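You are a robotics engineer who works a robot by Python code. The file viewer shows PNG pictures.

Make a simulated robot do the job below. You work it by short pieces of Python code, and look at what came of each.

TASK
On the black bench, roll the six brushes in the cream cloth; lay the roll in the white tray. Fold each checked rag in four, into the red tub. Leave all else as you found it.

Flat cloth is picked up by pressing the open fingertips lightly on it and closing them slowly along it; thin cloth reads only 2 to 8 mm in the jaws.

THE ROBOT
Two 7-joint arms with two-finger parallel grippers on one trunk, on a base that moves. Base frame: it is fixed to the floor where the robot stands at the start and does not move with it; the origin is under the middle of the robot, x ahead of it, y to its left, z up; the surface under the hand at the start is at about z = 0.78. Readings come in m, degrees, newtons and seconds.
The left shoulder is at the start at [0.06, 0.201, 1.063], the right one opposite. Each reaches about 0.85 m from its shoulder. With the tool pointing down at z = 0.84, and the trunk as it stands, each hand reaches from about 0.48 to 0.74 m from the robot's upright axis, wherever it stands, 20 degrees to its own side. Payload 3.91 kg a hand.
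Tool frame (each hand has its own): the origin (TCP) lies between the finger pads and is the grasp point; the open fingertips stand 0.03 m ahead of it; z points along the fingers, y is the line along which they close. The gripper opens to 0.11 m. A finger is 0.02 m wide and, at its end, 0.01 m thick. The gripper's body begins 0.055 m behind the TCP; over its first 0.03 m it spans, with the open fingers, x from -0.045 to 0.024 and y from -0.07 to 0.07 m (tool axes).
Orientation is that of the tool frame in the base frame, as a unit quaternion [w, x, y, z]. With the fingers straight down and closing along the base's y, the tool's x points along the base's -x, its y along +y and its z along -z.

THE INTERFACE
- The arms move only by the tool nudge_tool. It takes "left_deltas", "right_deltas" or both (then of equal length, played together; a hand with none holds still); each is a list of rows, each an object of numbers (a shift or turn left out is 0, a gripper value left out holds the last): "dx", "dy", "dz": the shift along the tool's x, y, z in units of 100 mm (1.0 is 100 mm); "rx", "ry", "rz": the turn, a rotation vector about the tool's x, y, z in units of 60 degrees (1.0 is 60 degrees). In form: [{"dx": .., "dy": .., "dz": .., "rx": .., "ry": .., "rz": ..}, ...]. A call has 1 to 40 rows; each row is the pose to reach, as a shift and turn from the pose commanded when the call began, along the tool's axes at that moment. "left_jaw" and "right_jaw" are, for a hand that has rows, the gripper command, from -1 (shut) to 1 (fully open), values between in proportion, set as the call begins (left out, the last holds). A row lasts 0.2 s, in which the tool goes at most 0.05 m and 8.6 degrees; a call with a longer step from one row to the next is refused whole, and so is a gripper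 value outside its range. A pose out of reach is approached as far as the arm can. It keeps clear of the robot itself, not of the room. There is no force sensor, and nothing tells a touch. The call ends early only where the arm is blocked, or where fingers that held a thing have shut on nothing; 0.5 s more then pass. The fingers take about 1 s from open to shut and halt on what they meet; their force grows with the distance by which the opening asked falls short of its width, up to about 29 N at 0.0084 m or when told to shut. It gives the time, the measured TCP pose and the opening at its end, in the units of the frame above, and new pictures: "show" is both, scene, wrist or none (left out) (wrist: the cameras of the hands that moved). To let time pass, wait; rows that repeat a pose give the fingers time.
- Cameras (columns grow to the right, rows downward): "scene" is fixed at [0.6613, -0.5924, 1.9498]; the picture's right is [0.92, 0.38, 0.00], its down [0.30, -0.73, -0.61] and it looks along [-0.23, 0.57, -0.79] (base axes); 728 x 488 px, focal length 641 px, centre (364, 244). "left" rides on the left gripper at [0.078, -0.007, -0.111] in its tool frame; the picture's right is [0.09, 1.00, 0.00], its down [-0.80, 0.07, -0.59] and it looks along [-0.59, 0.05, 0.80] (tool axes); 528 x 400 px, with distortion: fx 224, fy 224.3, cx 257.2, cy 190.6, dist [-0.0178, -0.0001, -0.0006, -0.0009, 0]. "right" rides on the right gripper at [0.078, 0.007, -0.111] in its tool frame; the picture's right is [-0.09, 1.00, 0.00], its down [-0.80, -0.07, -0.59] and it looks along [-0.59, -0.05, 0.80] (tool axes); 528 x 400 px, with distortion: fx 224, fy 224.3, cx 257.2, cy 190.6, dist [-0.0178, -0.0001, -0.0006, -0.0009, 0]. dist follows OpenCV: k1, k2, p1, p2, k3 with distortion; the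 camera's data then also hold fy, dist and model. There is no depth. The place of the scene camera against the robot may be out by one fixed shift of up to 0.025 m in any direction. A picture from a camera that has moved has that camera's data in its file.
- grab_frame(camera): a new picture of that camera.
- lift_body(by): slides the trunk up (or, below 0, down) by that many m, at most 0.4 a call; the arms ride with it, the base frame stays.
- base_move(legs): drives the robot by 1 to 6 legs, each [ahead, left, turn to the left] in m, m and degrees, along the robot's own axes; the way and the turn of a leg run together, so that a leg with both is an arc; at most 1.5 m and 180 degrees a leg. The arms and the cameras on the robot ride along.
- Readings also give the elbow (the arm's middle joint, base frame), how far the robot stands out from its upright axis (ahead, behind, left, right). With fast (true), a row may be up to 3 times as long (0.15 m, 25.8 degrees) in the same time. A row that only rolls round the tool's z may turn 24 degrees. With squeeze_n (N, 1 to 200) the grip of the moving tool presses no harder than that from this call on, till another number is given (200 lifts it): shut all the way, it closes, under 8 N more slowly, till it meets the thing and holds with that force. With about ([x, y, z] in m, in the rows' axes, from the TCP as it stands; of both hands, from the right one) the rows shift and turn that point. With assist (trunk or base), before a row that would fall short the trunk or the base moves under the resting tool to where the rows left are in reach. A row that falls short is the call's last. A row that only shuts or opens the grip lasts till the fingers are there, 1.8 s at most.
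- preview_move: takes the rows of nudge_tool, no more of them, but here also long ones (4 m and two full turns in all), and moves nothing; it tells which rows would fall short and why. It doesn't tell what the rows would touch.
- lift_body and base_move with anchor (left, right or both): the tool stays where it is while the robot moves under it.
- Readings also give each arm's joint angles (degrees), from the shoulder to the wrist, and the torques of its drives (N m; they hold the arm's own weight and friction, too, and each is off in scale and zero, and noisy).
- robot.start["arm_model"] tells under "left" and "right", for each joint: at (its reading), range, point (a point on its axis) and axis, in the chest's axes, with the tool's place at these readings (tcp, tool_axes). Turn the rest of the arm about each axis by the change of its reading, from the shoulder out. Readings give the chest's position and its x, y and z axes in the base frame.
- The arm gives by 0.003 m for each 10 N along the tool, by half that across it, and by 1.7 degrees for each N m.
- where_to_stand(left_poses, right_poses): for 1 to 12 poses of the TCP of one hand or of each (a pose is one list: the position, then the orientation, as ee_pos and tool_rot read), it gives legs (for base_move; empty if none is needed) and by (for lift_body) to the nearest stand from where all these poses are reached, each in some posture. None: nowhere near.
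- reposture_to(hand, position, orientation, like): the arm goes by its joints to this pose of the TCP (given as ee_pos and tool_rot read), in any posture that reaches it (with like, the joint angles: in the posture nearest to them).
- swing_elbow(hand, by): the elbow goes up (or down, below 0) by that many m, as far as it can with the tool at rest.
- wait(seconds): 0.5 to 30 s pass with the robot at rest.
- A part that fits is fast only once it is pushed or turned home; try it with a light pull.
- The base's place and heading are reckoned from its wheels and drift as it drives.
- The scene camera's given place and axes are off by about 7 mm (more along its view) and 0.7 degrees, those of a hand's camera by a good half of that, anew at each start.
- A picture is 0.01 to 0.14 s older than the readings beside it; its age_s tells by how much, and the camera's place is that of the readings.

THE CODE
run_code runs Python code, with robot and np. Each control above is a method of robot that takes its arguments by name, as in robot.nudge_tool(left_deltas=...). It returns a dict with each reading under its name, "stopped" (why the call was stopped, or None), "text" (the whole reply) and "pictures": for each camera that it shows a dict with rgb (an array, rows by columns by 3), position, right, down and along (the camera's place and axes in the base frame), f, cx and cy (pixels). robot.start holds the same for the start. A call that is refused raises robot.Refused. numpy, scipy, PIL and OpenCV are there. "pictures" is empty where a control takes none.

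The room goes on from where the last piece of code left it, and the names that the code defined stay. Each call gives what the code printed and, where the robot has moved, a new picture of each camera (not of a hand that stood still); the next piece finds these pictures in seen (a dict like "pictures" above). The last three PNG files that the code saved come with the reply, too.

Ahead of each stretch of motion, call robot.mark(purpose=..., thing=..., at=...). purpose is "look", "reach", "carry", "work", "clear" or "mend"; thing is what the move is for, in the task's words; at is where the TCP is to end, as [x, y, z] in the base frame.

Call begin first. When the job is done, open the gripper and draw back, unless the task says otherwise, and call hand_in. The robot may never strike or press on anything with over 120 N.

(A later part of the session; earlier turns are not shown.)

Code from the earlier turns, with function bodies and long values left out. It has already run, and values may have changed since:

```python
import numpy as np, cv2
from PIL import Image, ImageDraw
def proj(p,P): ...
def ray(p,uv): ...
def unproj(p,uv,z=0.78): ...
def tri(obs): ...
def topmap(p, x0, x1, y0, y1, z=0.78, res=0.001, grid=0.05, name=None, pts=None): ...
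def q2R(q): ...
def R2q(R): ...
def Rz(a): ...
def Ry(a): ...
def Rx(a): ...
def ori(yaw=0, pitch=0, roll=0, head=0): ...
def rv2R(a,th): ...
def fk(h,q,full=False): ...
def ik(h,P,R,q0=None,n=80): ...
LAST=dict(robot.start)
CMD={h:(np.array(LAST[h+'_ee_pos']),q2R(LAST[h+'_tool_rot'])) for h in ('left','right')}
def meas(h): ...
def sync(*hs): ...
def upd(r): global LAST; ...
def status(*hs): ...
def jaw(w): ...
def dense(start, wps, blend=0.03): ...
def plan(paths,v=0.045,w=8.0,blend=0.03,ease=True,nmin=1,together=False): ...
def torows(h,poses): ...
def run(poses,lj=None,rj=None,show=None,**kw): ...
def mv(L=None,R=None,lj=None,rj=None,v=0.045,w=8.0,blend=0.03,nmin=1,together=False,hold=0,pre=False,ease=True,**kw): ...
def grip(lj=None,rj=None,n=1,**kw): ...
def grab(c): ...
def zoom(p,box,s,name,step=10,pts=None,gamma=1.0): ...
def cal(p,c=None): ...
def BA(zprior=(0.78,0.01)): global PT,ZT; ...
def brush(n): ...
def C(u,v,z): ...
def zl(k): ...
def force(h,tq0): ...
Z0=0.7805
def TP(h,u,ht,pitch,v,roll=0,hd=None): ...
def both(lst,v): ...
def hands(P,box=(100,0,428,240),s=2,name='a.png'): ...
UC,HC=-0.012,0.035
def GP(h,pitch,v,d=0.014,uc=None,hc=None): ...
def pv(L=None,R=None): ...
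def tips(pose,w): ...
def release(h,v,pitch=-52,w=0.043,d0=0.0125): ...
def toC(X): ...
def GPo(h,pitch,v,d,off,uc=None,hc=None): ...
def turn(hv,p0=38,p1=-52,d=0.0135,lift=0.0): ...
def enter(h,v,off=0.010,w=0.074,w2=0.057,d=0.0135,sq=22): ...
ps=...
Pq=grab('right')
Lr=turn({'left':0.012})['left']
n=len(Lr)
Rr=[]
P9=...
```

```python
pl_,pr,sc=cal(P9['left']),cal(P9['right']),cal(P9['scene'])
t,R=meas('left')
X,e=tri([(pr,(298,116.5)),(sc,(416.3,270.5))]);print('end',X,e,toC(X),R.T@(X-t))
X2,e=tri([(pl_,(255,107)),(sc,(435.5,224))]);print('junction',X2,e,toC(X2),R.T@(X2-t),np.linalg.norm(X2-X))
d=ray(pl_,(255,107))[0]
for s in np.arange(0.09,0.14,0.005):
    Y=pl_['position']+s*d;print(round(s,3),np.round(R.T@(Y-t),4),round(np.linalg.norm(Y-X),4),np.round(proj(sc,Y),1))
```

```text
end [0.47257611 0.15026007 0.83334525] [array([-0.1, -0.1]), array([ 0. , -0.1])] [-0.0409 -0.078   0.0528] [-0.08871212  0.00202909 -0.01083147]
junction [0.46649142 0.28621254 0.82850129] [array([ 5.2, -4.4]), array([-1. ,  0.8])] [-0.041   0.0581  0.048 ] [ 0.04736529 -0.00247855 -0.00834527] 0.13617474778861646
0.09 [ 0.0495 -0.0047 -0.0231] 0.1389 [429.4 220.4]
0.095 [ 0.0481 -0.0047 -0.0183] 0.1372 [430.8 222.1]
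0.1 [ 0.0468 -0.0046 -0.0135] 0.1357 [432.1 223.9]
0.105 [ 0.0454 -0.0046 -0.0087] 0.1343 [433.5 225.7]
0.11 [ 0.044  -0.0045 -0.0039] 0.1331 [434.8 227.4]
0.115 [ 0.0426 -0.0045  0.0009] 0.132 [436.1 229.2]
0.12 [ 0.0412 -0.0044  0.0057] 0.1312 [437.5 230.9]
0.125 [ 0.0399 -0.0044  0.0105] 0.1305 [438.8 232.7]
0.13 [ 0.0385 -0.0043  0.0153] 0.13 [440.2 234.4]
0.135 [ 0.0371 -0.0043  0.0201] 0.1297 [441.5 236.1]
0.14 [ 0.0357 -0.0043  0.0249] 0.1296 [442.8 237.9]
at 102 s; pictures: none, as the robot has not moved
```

```python
L=[GP('left',-26,0.012,0.0135,uc=-0.009,hc=0.031),TP('left',0.0,0.009,0,0.012)]
R=[TP('right',0.01,0.085,15,-0.13,roll=-15),TP('right',0.001,0.08,0,-0.095,roll=-35)]
if pv(L,R):
    robot.mark(purpose='mend',thing='brush that came through the cream cloth',at=R[-1][0].tolist())
    mv(L,R,lj=0,rj=0.03,v=0.02,w=7,blend=0.01,together=True,squeeze_n=10);status()
    P10={c:grab(c) for c in ('scene','left','right')}
    hands(P10,(120,0,400,230),3)
    zoom(P10['scene'],(350,170,500,330),8,'b.png',10);
```

```text
every row is in reach
left pos [0.5079 0.2393 0.8211] err mm [-1.6 -2.7  1.6] rot err 0.4 w 0.0316 q [-11.5, 65.1, 17.1, 81.5, -45.5, 51.8, -32.9] tq [-3.94, -13.38, 4.1, -3.94, 0.06, 0.06, 0.04]
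right pos [0.5153 0.1163 0.8858] err mm [-0.6 -1.6  0.7] rot err 0.1 w 0.0406 q [17.0, 47.7, 16.5, 89.6, 3.6, 46.9, -100.6] tq [-4.89, -15.34, 3.53, -3.75, 0.51, 0.13, -0.07]
t 108.2 stopped None chest [0.0026, 0.2503, 1.0637]
at 108 s; pictures: scene, right, left, a.png, b.png
```

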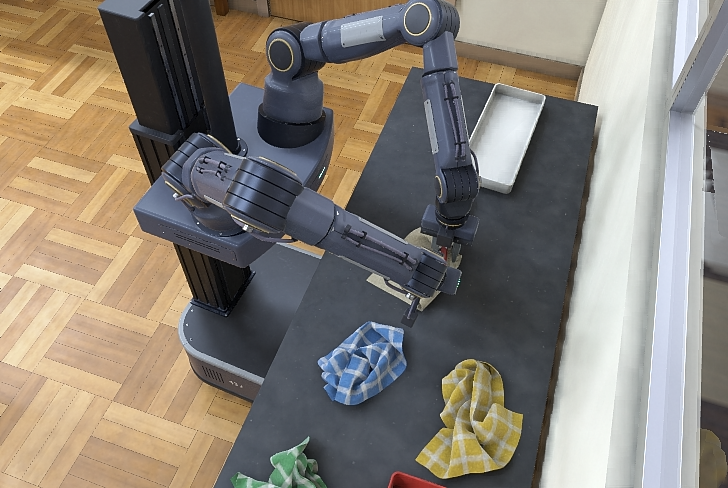

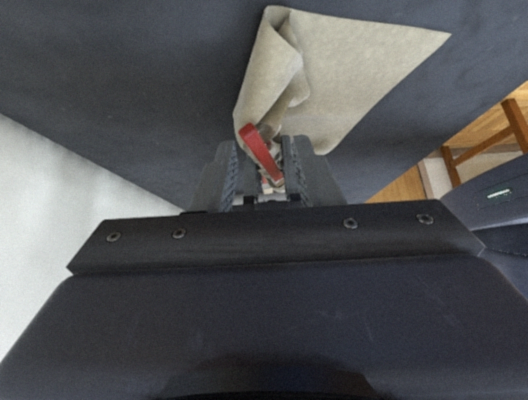

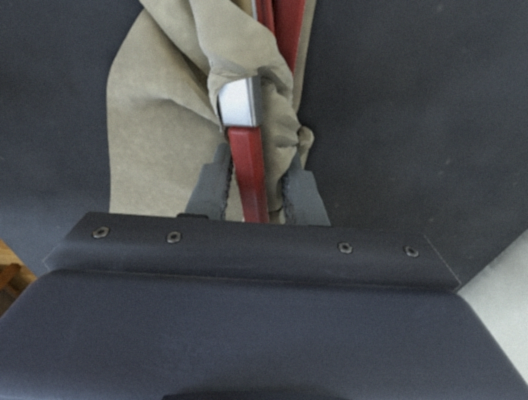

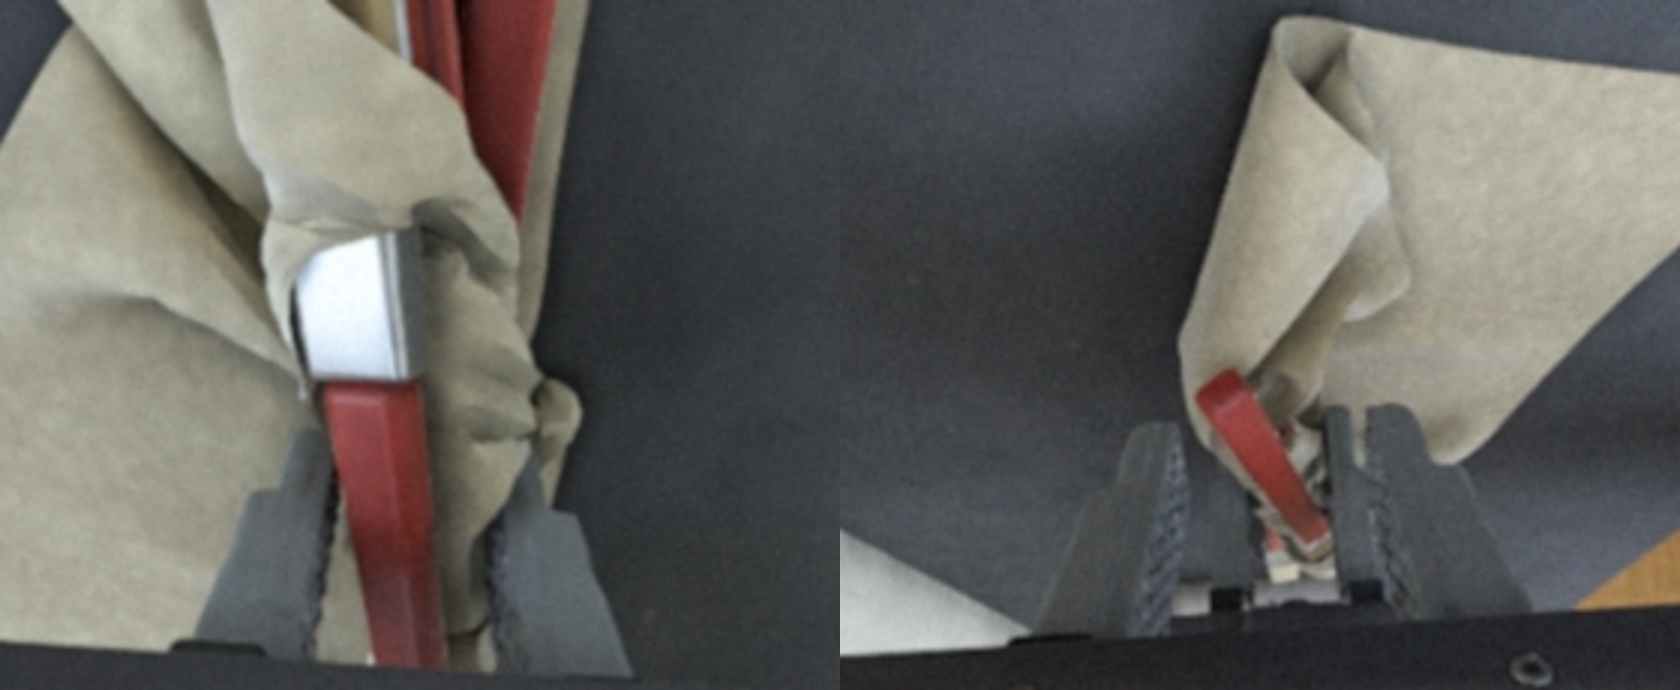

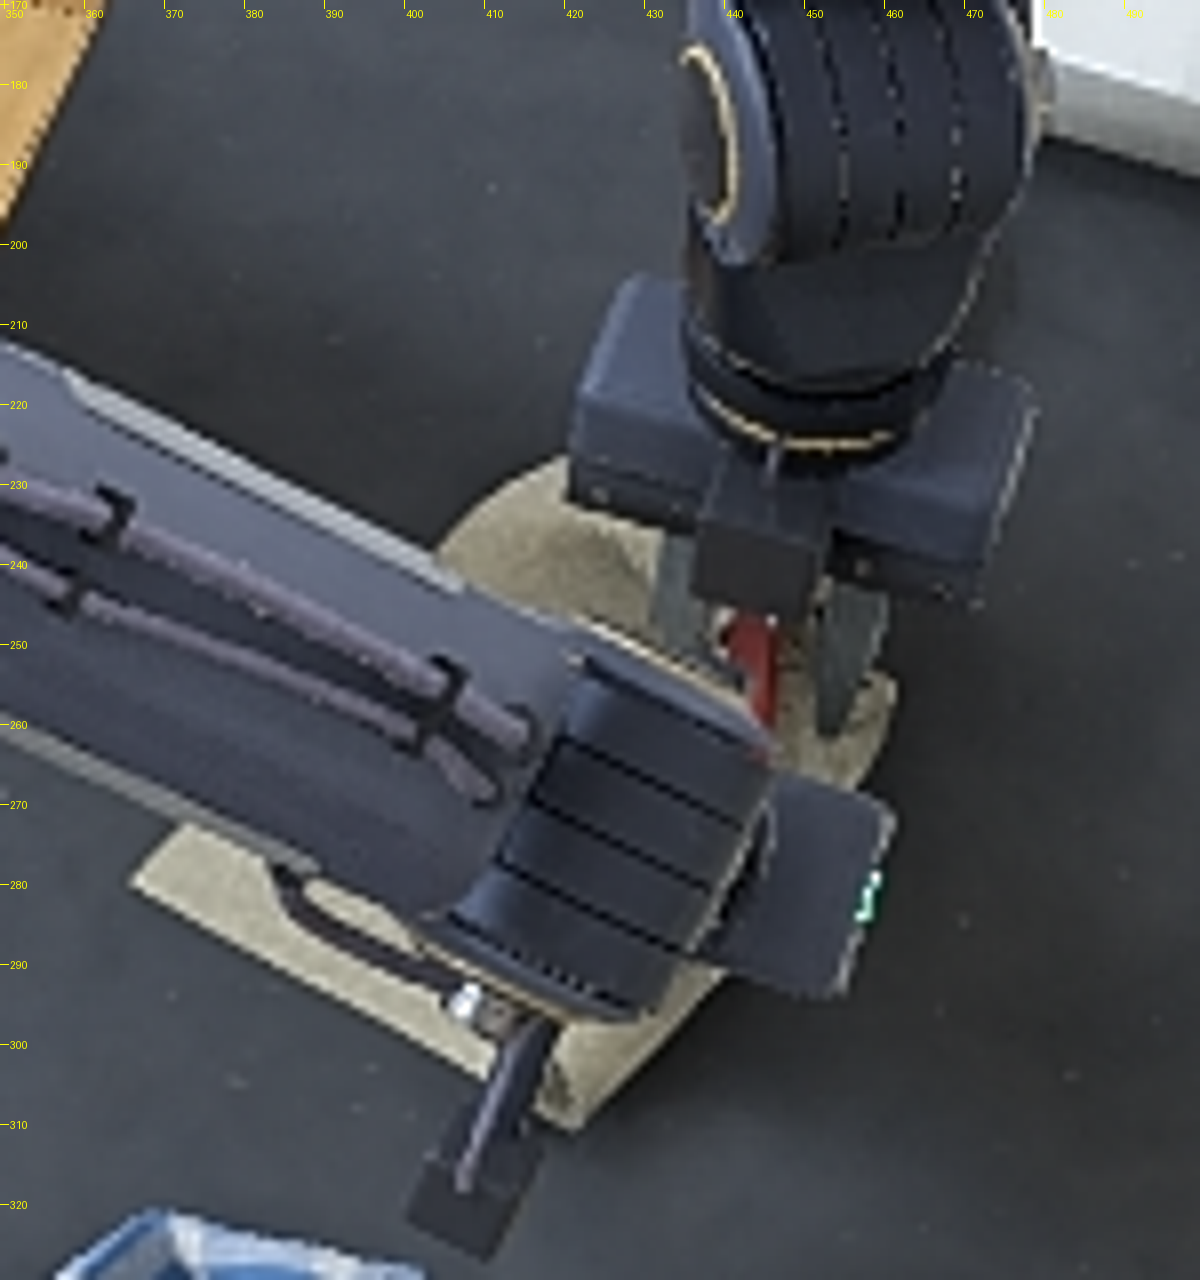

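```python
robot.mark(purpose='mend',thing='brushes and cream cloth',at=TP('left',0,0.13,0,0.15)[0].tolist())
ps=plan({'left':[TP('left',0,0.075,0,0.012),TP('left',0,0.13,0,0.15)],'right':[TP('right',-0.02,0.12,0,-0.19,roll=-10)]})
for h in ps: ps[h]=[CMD[h]]*2+ps[h]
run(ps,lj=0.06,squeeze_n=200);status()
P11={c:grab(c) for c in ('scene','left','right')}
zoom(P11['scene'],(340,70,580,340),5,'b.png',10)
topmap(cal(P11['left']),0.3,0.7,0.1,0.6,name='m1.png',z=Z0+0.01,res=0.0004);
```

```text
left pos [0.502  0.3774 0.9408] err mm [-1.5 -2.5  0.3] rot err 0.3 w 0.0605 q [1.9, 41.4, 20.9, 91.8, -38.8, 60.9, -49.3] tq [-4.08, -12.26, 4.74, -6.01, -0.02, 0.01, 0.06]
right pos [0.4981 0.0336 0.9294] err mm [-0.4 -0.5 -0.6] rot err 0.4 w 0.0296 q [4.7, 35.3, 2.4, 93.3, -14.2, 52.1, -86.7] tq [-5.16, -14.49, 1.84, -4.4, 0.13, -0.04, -0.04]
t 111.9 stopped None chest [0.0026, 0.2507, 1.0637]
at 112 s; pictures: scene, right, left, b.png, m1.png
```

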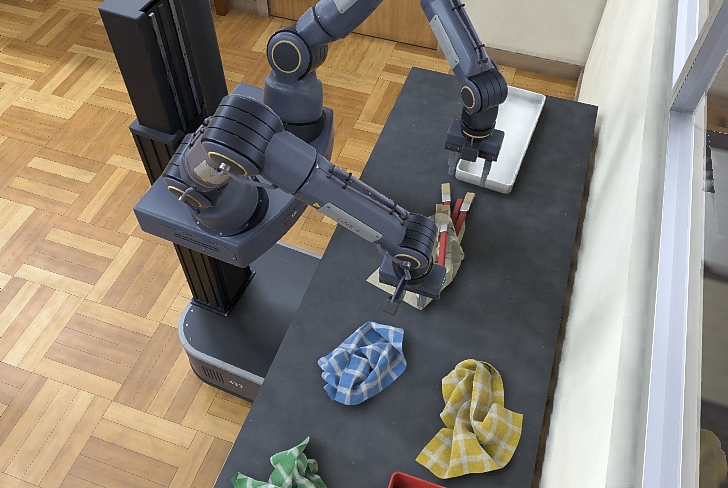

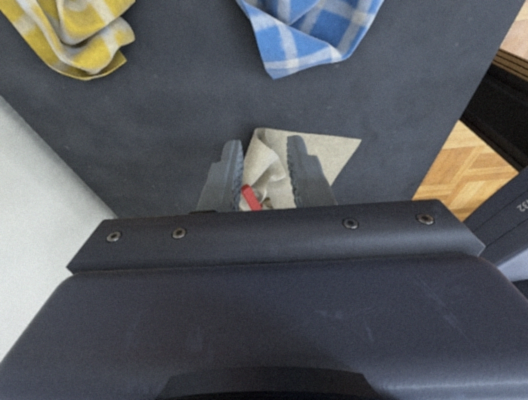

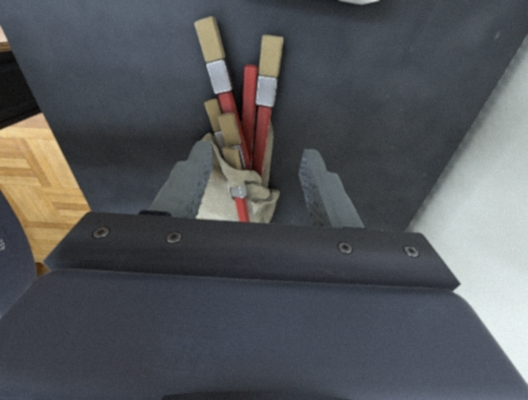

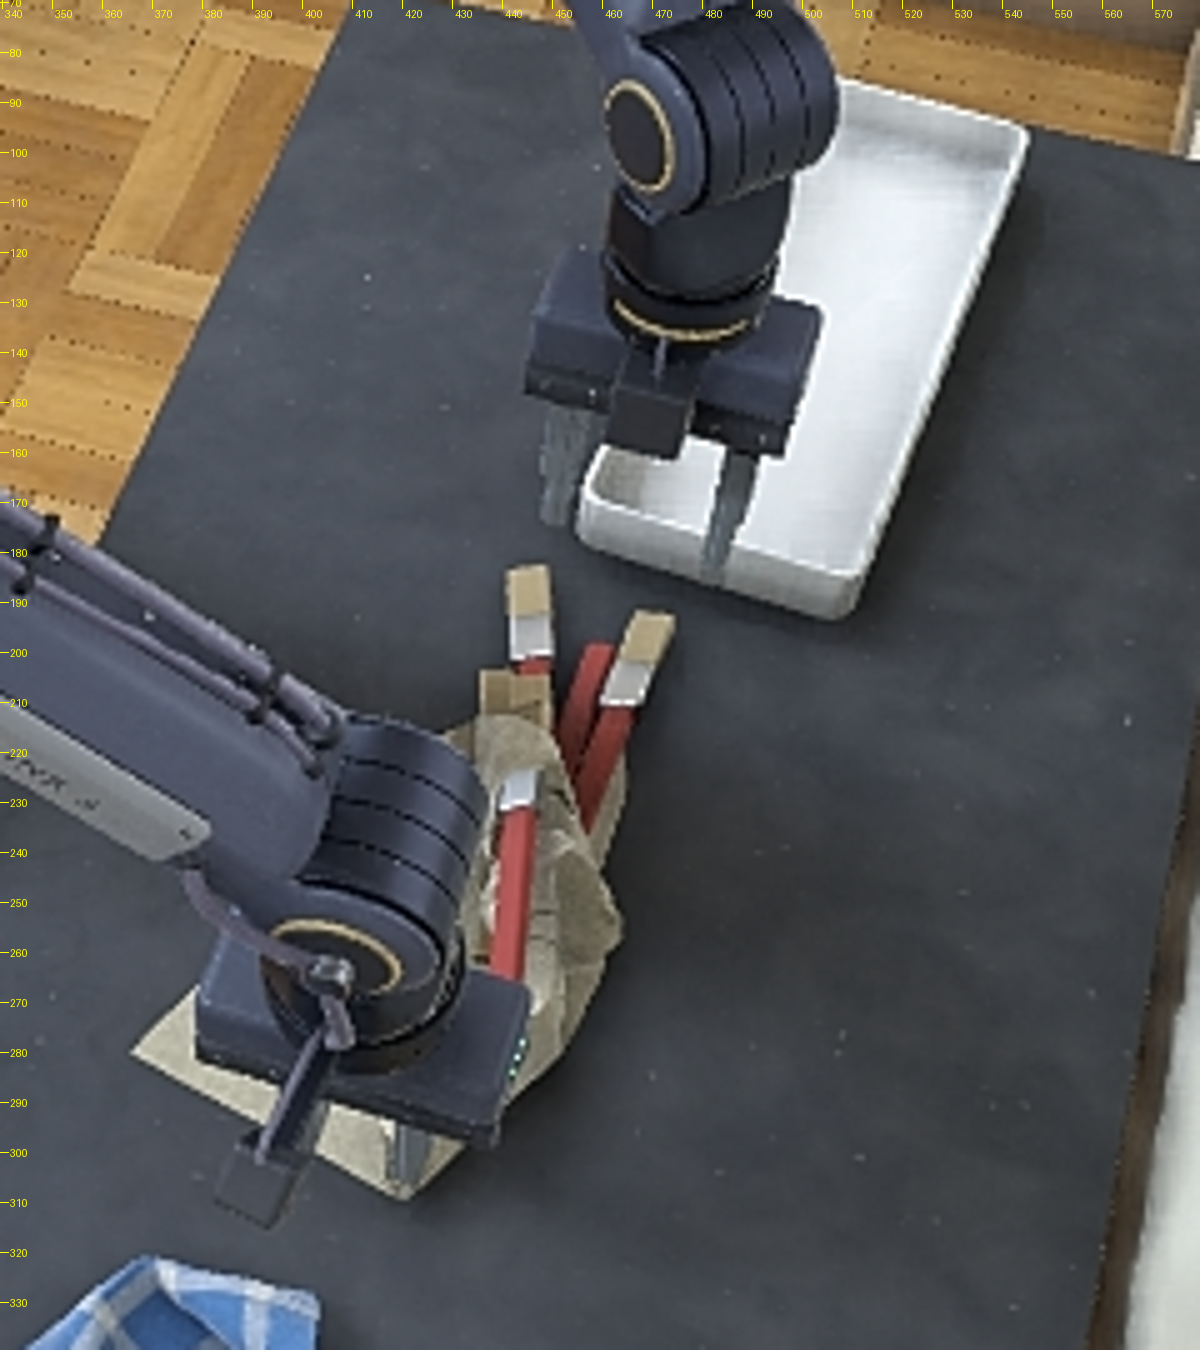

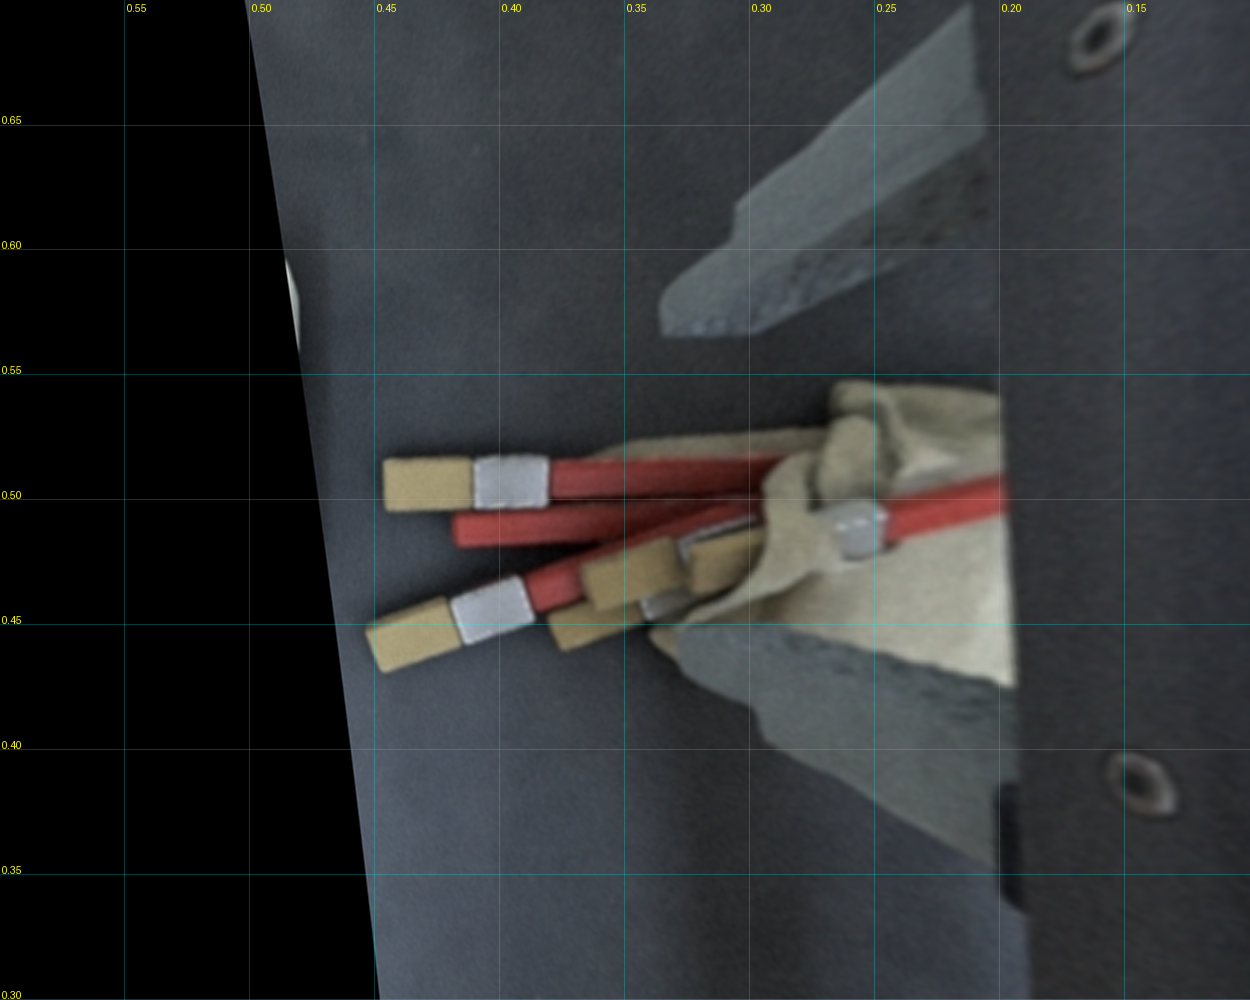

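```python
r=robot.wait(seconds=1.0);upd(r);print(r['time'])
P12={c:grab(c) for c in ('scene','left','right')}
a=zoom(P11['left'],(170,0,330,230),5,None,10);b=zoom(P12['left'],(170,0,330,230),5,None,10)
Image.fromarray(np.hstack([np.array(a),np.array(b)])).save('a.png')
zoom(P12['right'],(200,110,380,220),8,'c.png',10);
```

```text
112.9
at 113 s; pictures: scene, a.png, c.png
```

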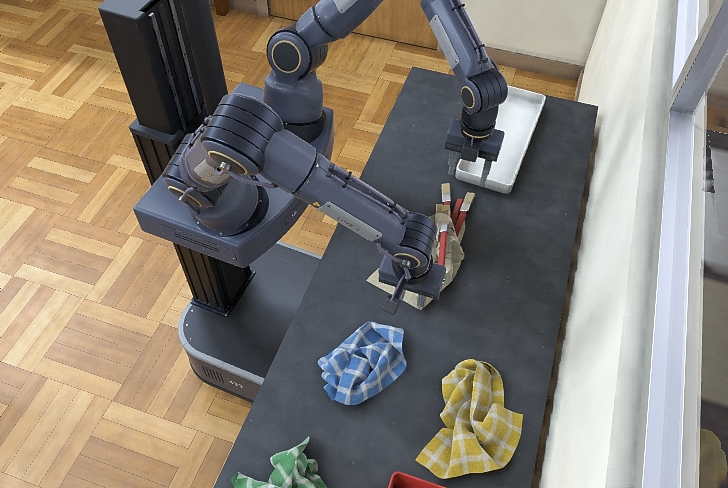

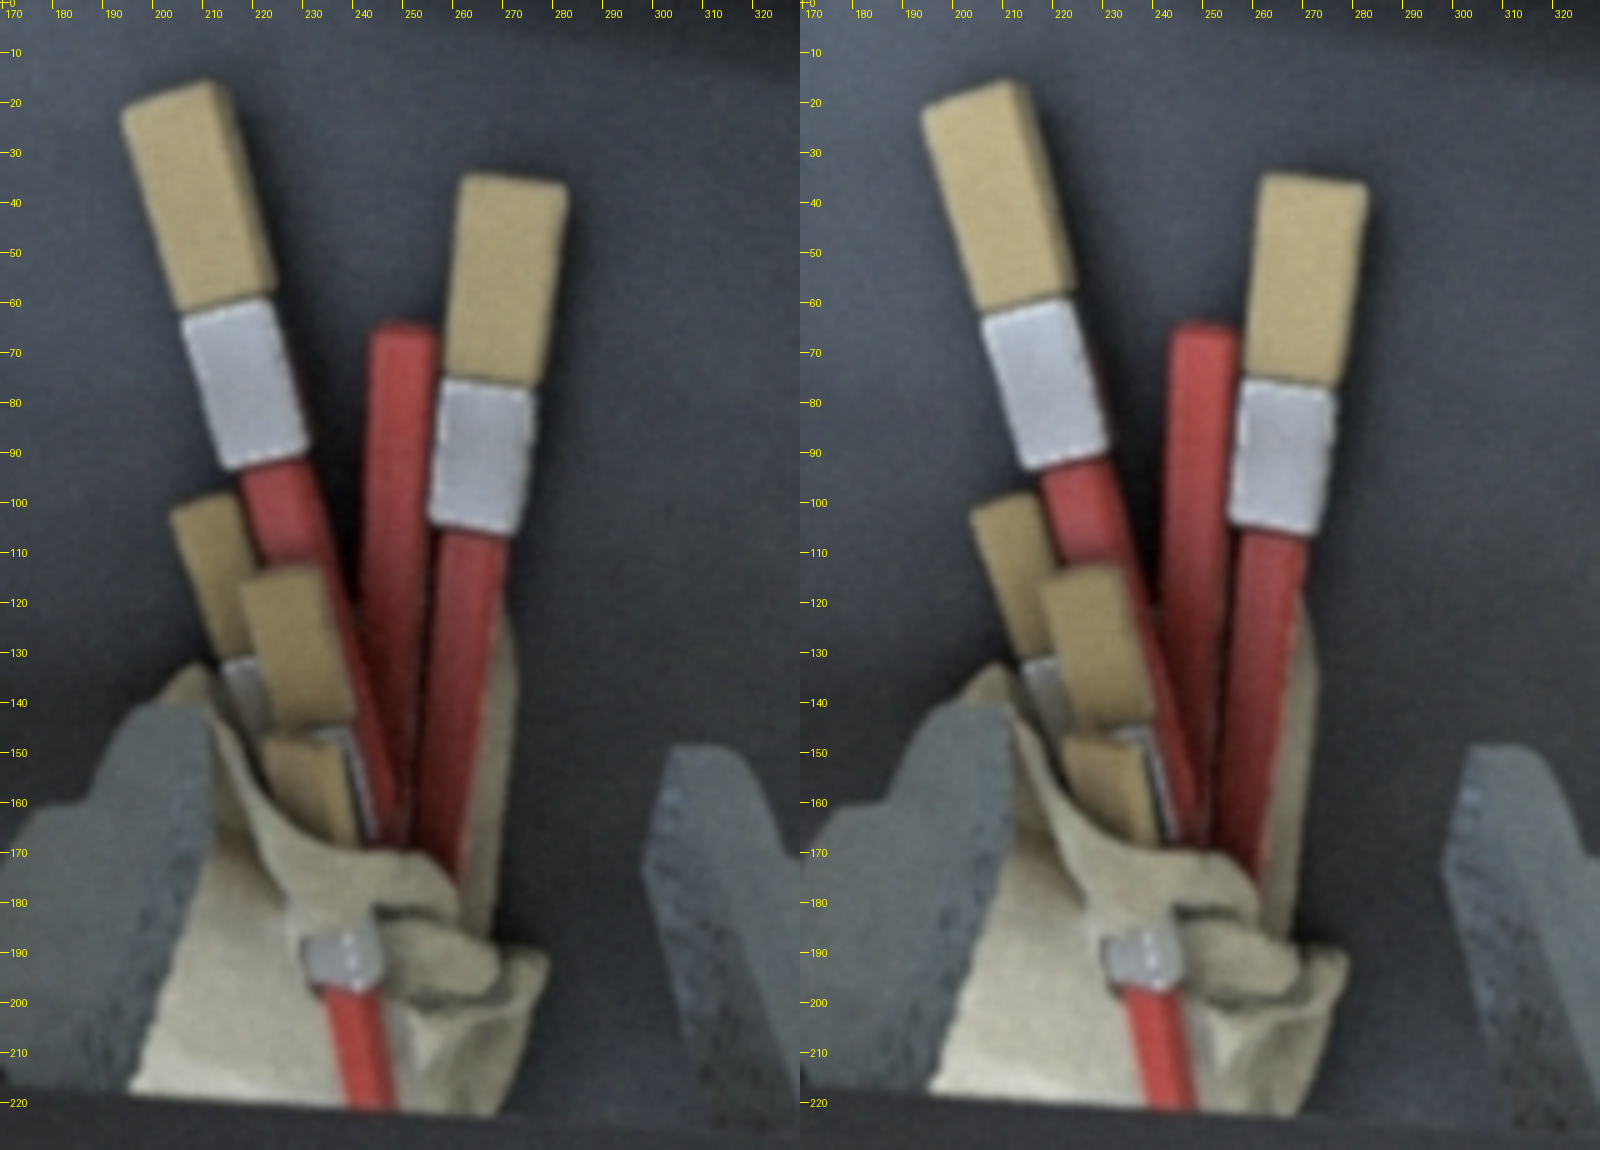

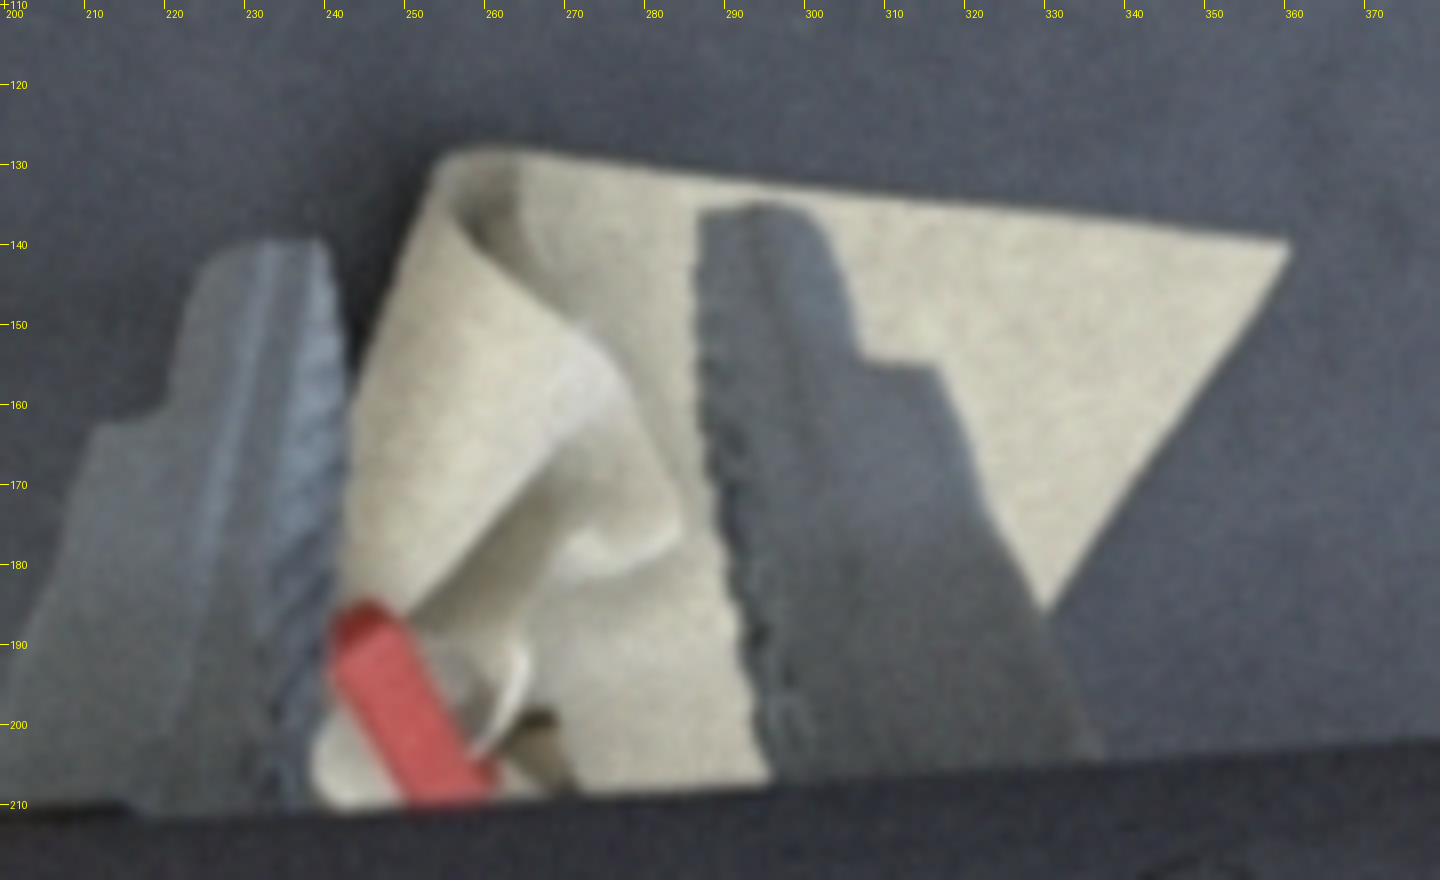

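```python
pl_,pr,sc=cal(P12['left']),cal(P12['right']),cal(P12['scene'])
M=dict(a_t=((203.1,19.5),(444.9,183.3)),a_fb=((214.7,60.7),(445.5,192.5)),a_fh=((222.5,91.9),(446.1,200.7)),b_t=((272.5,35.5),(470.9,192.5)),b_fb=((267.5,76.3),(466.5,201.9)),b_fh=((264.3,105.3),(463.5,210.3)),g_e=((250.1,65.5),(459.5,198.9)),z_fh=((239.5,197.1),(442.9,230.9)))
for k,(a,b) in M.items():
    X,e=tri([(pl_,a),(sc,b)]);print(k,np.round(X[:2],4),'h',round(X[2]-ZT,4),e)
for k,a in dict(d_t=(210.3,100.1),e_t=(225.5,115.1),z_t=(228.7,147.5)).items():
    print(k,[(h,np.round(proj(sc,unproj(pl_,a,ZT+h)),1).tolist()) for h in (0.01,0.02,0.03,0.04,0.05)])
zoom(P12['scene'],(420,175,485,290),12,'b.png',5,gamma=0.85);
```

```text
a_t [0.4402 0.4503] h 0.0109 [array([0.4, 0.1]), array([-0.1, -0.1])]
a_fb [0.4521 0.4184] h 0.0152 [array([0.1, 0. ]), array([-0., -0.])]
a_fh [0.4619 0.3909] h 0.0189 [array([0.4, 0. ]), array([-0.2, -0.1])]
b_t [0.5066 0.4467] h 0.01 [array([ 0.7, -0.1]), array([-0.3, -0. ])]
b_fb [0.5068 0.4111] h 0.0131 [array([ 0.2, -0. ]), array([-0.1, -0. ])]
b_fh [0.508 0.382] h 0.0146 [array([ 0.4, -0. ]), array([-0.2, -0. ])]
g_e [0.4878 0.418 ] h 0.0083 [array([ 0.3, -0. ]), array([-0.1, -0. ])]
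z_fh [0.4905 0.2766] h 0.0495 [array([-0.8,  0. ]), array([0.5, 0.1])]
d_t [(0.01, [437.9, 205.0]), (0.02, [439.4, 201.6]), (0.03, [440.9, 198.1]), (0.04, [442.4, 194.7]), (0.05, [443.9, 191.2])]
e_t [(0.01, [443.1, 211.5]), (0.02, [444.4, 207.9]), (0.03, [445.7, 204.2]), (0.04, [447.1, 200.5]), (0.05, [448.4, 196.7])]
z_t [(0.01, [440.0, 224.7]), (0.02, [441.4, 220.5]), (0.03, [442.9, 216.3]), (0.04, [444.4, 212.0]), (0.05, [445.9, 207.8])]
at 113 s; pictures: b.png
```

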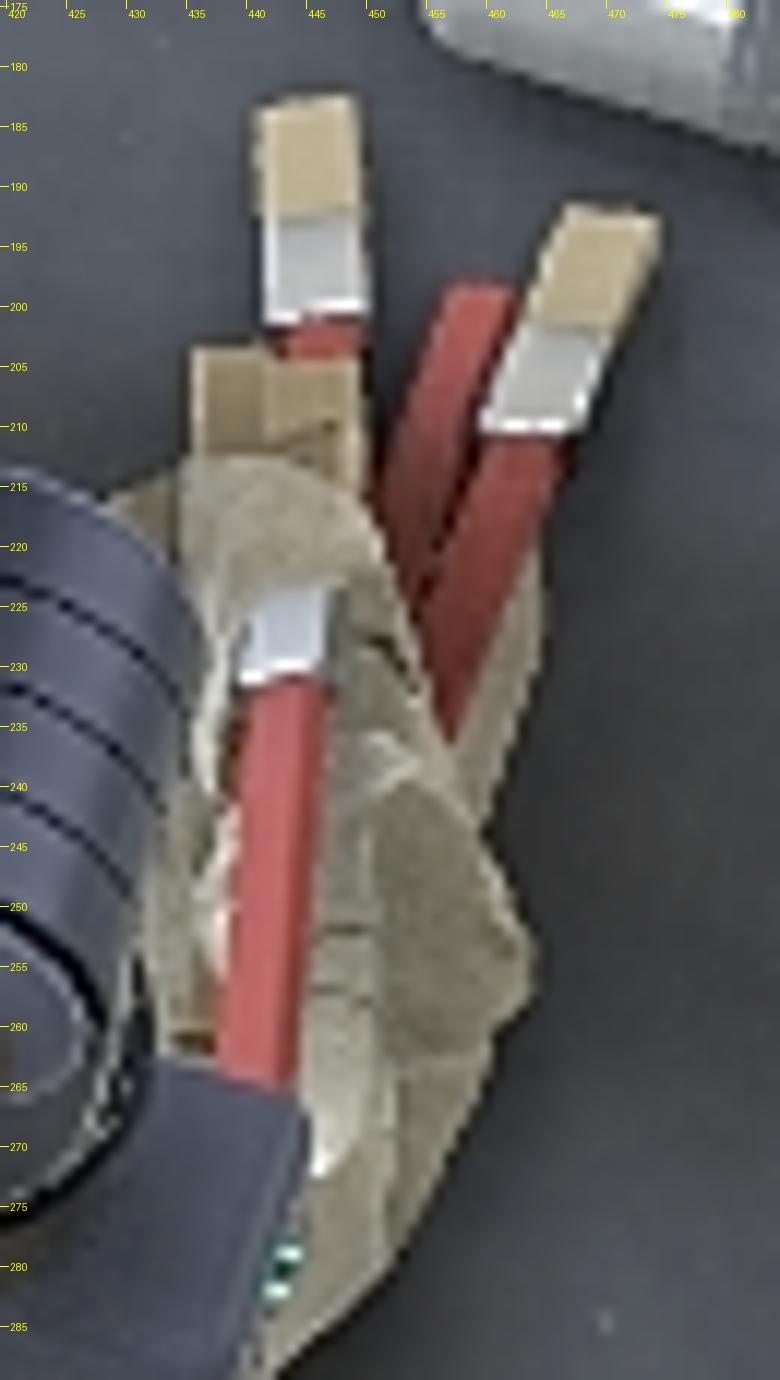

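```python
def unit(v): v=np.asarray(v,float);return v/np.linalg.norm(v)
def BP(G,e,up=0.0,dep=0.003):
    x=unit(e);z=unit(np.array([0,0,-1.])+x*x[2]);y=np.cross(z,x)
    return (np.asarray(G,float)+z*(dep-0.03-up),np.array([x,y,z]).T)
G=np.array([0.5068,0.433,ZT+0.0062]);e=unit([-0.0014,0.0647,-0.0046])
robot.mark(purpose='mend',thing='brushes',at=BP(G,e)[0].tolist())
mv([BP(G,e,0.06),BP(G,e,0.025)],lj=0.031,v=0.03);status('left')
Pq=cal(grab('left'))
topmap(Pq,0.40,0.58,0.28,0.50,name='m1.png',z=ZT+0.0115,res=0.0002,grid=0.01,pts=tips(BP(G,e),0.031));
```

```text
left pos [0.5048 0.4348 0.8379] err mm [-1.9 -1.9  0.3] rot err 0.2 w 0.0312 q [13.6, 49.0, 18.3, 94.7, -43.6, 46.0, -56.8] tq [-3.62, -13.86, 4.44, -4.54, -0.08, -0.15, 0.08]
t 114.5 stopped None chest [0.0026, 0.251, 1.0627]
at 114 s; pictures: scene, left, m1.png
```

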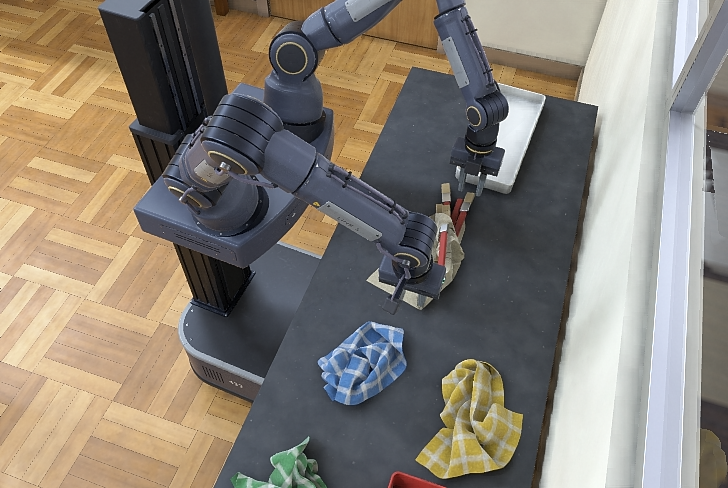

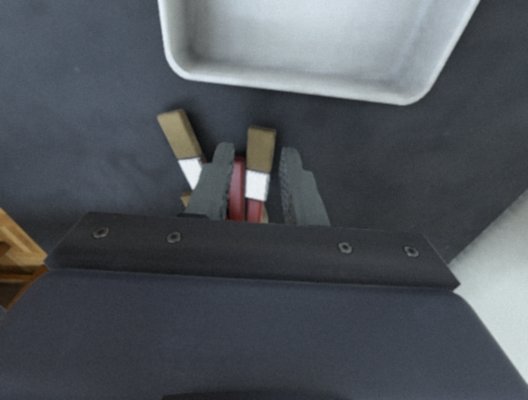

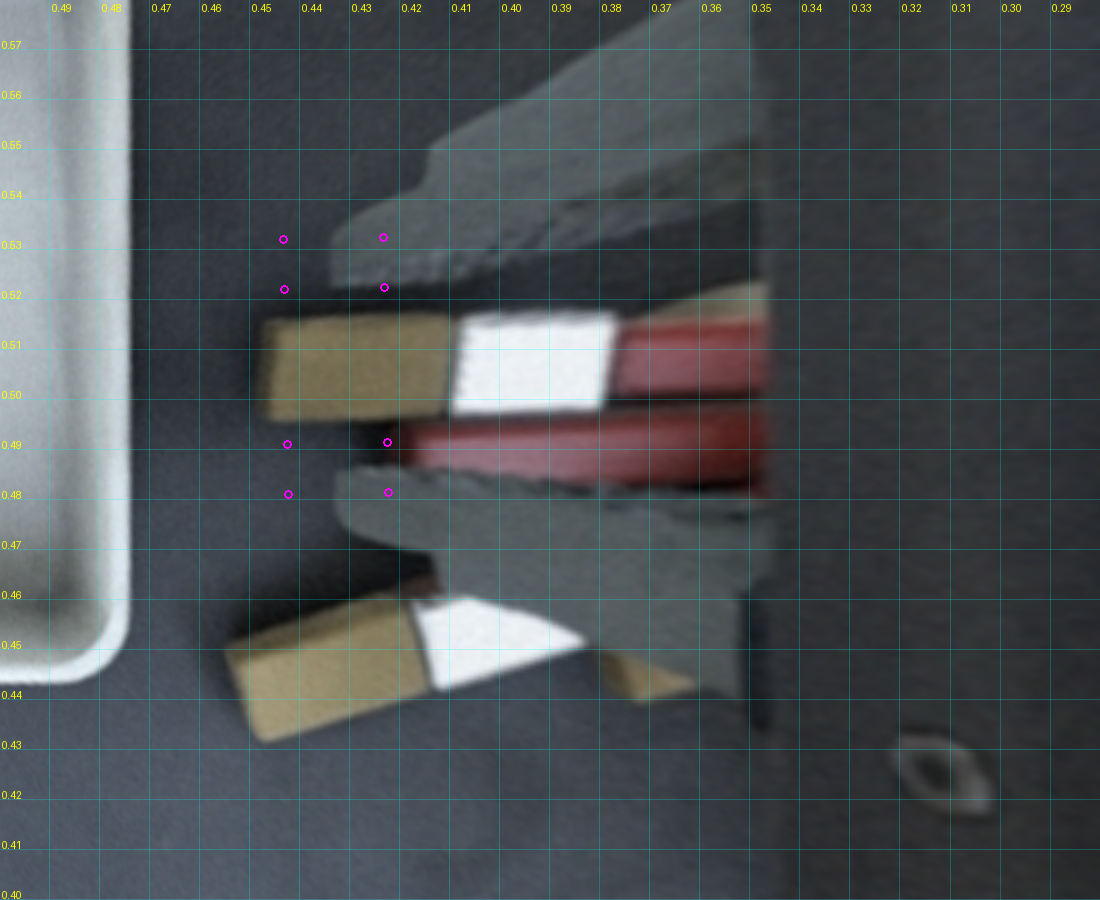

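```python
BL=np.array([0.0015,0.0018,-0.0003])
def B_(p): return (p[0]+BL,p[1])
G=np.array([0.5062,0.4345,ZT+0.0062])
mv([B_(BP(G,e))],v=0.015);grip(lj=0);status('left')
assert 0.016<LAST['left_gripper_width']<0.022
S0=np.array([0.33,0.64,0]);ES=Rz(3)@np.array([0,1.,0]);US=Rz(3)@np.array([1.,0,0])
def slot(col,k,off,sgn=1):
    # pose that lays a brush gripped 'off' from its middle; sgn=-1: turned end for end
    c=S0+US*(0.0145 if col=='A' else -0.0145)+np.array([0,0,ZT+0.0058+0.0101*k])
    return c+ES*off*sgn,ES*sgn
E=G-e*0.188
def out(E,yaw,steps,L=0.188):
    r=[]
    for s,hG,hE in steps:
        d=Rz(yaw)@np.array([0,1.,0]);Ep=np.r_[E[:2]+d[:2]*s,ZT+hE];dz=hG-hE
        Gp=Ep+d*np.sqrt(L*L-dz*dz)+[0,0,dz];r.append(B_(BP(Gp,Gp-Ep)))
    return r
Gs,es=slot('A',0,0.088)
L=out(E,1.2,[(0.012,0.03,0.02),(0.025,0.056,0.02),(0.07,0.07,0.024),(0.10,0.075,0.03)])+[B_(BP([0.40,0.64,ZT+0.075],es)),B_(BP(Gs,es,0.04)),B_(BP(Gs,es,0.006))]
ps=plan({'left':L},v=0.035,blend=0.015);ps['left']+=[B_(BP(Gs,es,0.002)),B_(BP(Gs,es))]
run(ps);status('left')
P13={c:grab(c) for c in ('scene','left')}
zoom(P13['scene'],(380,100,520,330),5,'b.png',10);
```

```text
left pos [0.5059 0.4369 0.8129] err mm [-1.8 -1.3  0.6] rot err 0.2 w 0.0211 q [13.8, 52.1, 16.6, 94.0, -45.2, 43.3, -56.3] tq [-3.99, -13.56, 4.43, -3.93, -0.02, -0.03, 0.02]
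t 116.2 stopped None chest [0.0026, 0.2511, 1.0627]
left pos [0.3402 0.7298 0.8127] err mm [-1.2 -0.6  0.7] rot err 0.1 w 0.0211 q [52.6, 32.8, 9.7, 105.3, -36.9, 33.2, -102.2] tq [-2.37, -12.37, 2.22, -4.06, -0.18, -0.05, 0.05]
t 119.9 stopped None chest [0.002, 0.2516, 1.0627]
at 120 s; pictures: scene, left, b.png
```

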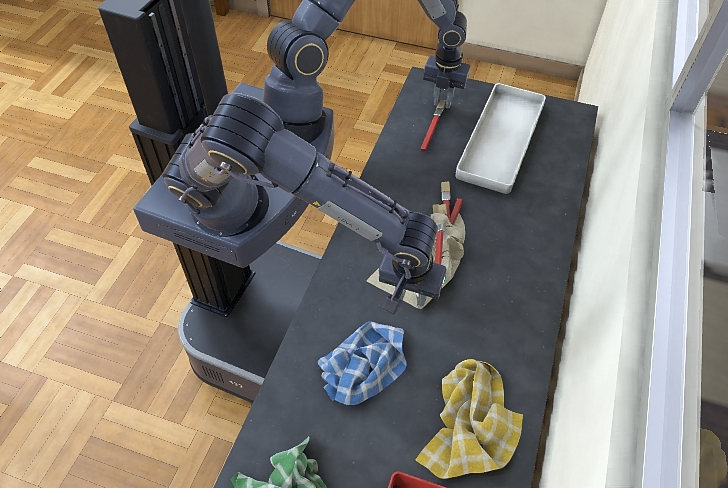

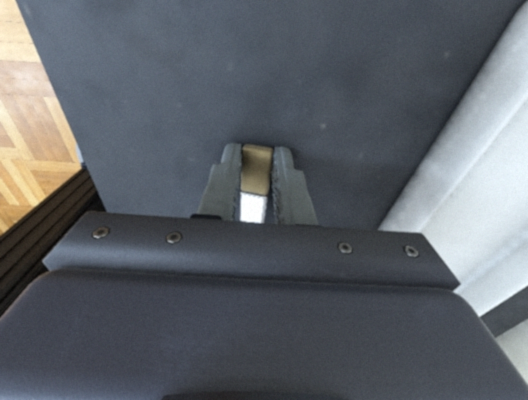

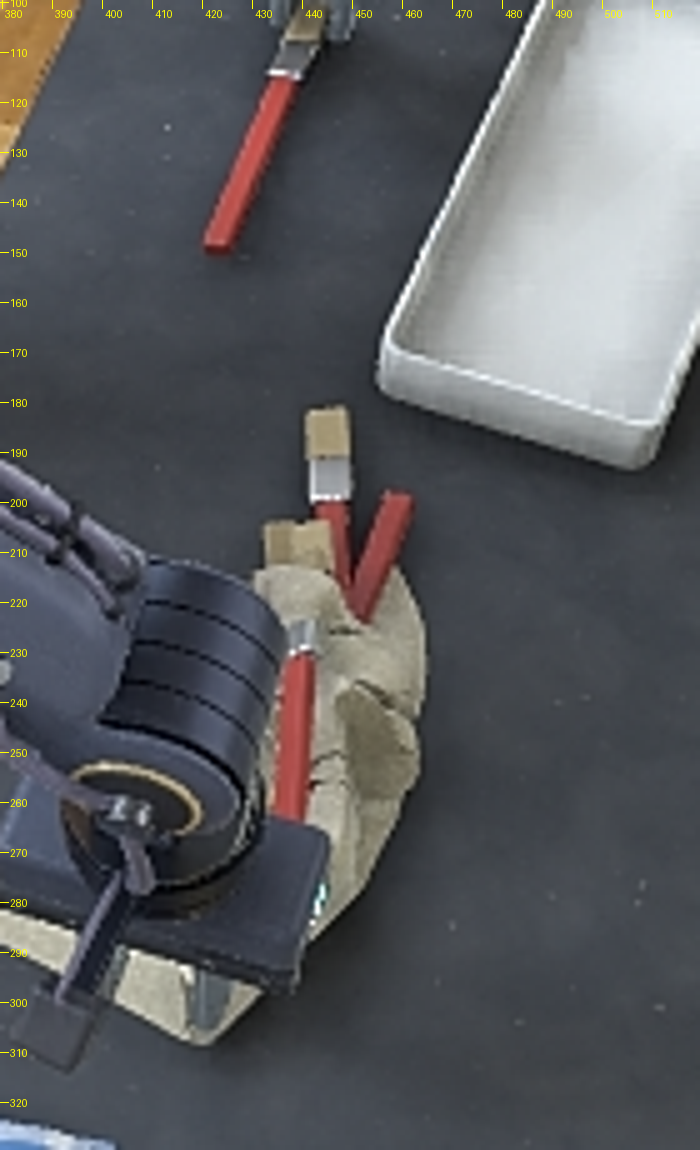

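```python
grip(lj=0.031)
ea=unit([0.4402-0.4619,0.4503-0.3909,-0.008]);Ga=np.array([0.444,0.443,ZT+0.0075])
p=CMD['left']
mv([(p[0]+[0,0,0.045],p[1]),B_(BP([0.41,0.50,ZT+0.07],ea)),B_(BP(Ga,ea,0.05))],blend=0.025);status('left')
P13={c:grab(c) for c in ('scene','left')}
topmap(cal(P13['left']),0.38,0.56,0.26,0.50,name='m1.png',z=ZT+0.0125,res=0.0002,grid=0.01,pts=tips(BP(Ga,ea),0.031));
```

```text
left pos [0.4408 0.4519 0.863 ] err mm [-1.4 -2.  -0.1] rot err 0.3 w 0.0308 q [12.3, 36.5, 11.2, 110.9, -36.4, 35.2, -43.0] tq [-3.15, -11.9, 3.83, -3.64, 0.1, -0.17, -0.03]
t 123.0 stopped None chest [0.0023, 0.251, 1.0635]
at 123 s; pictures: scene, left, m1.png
```

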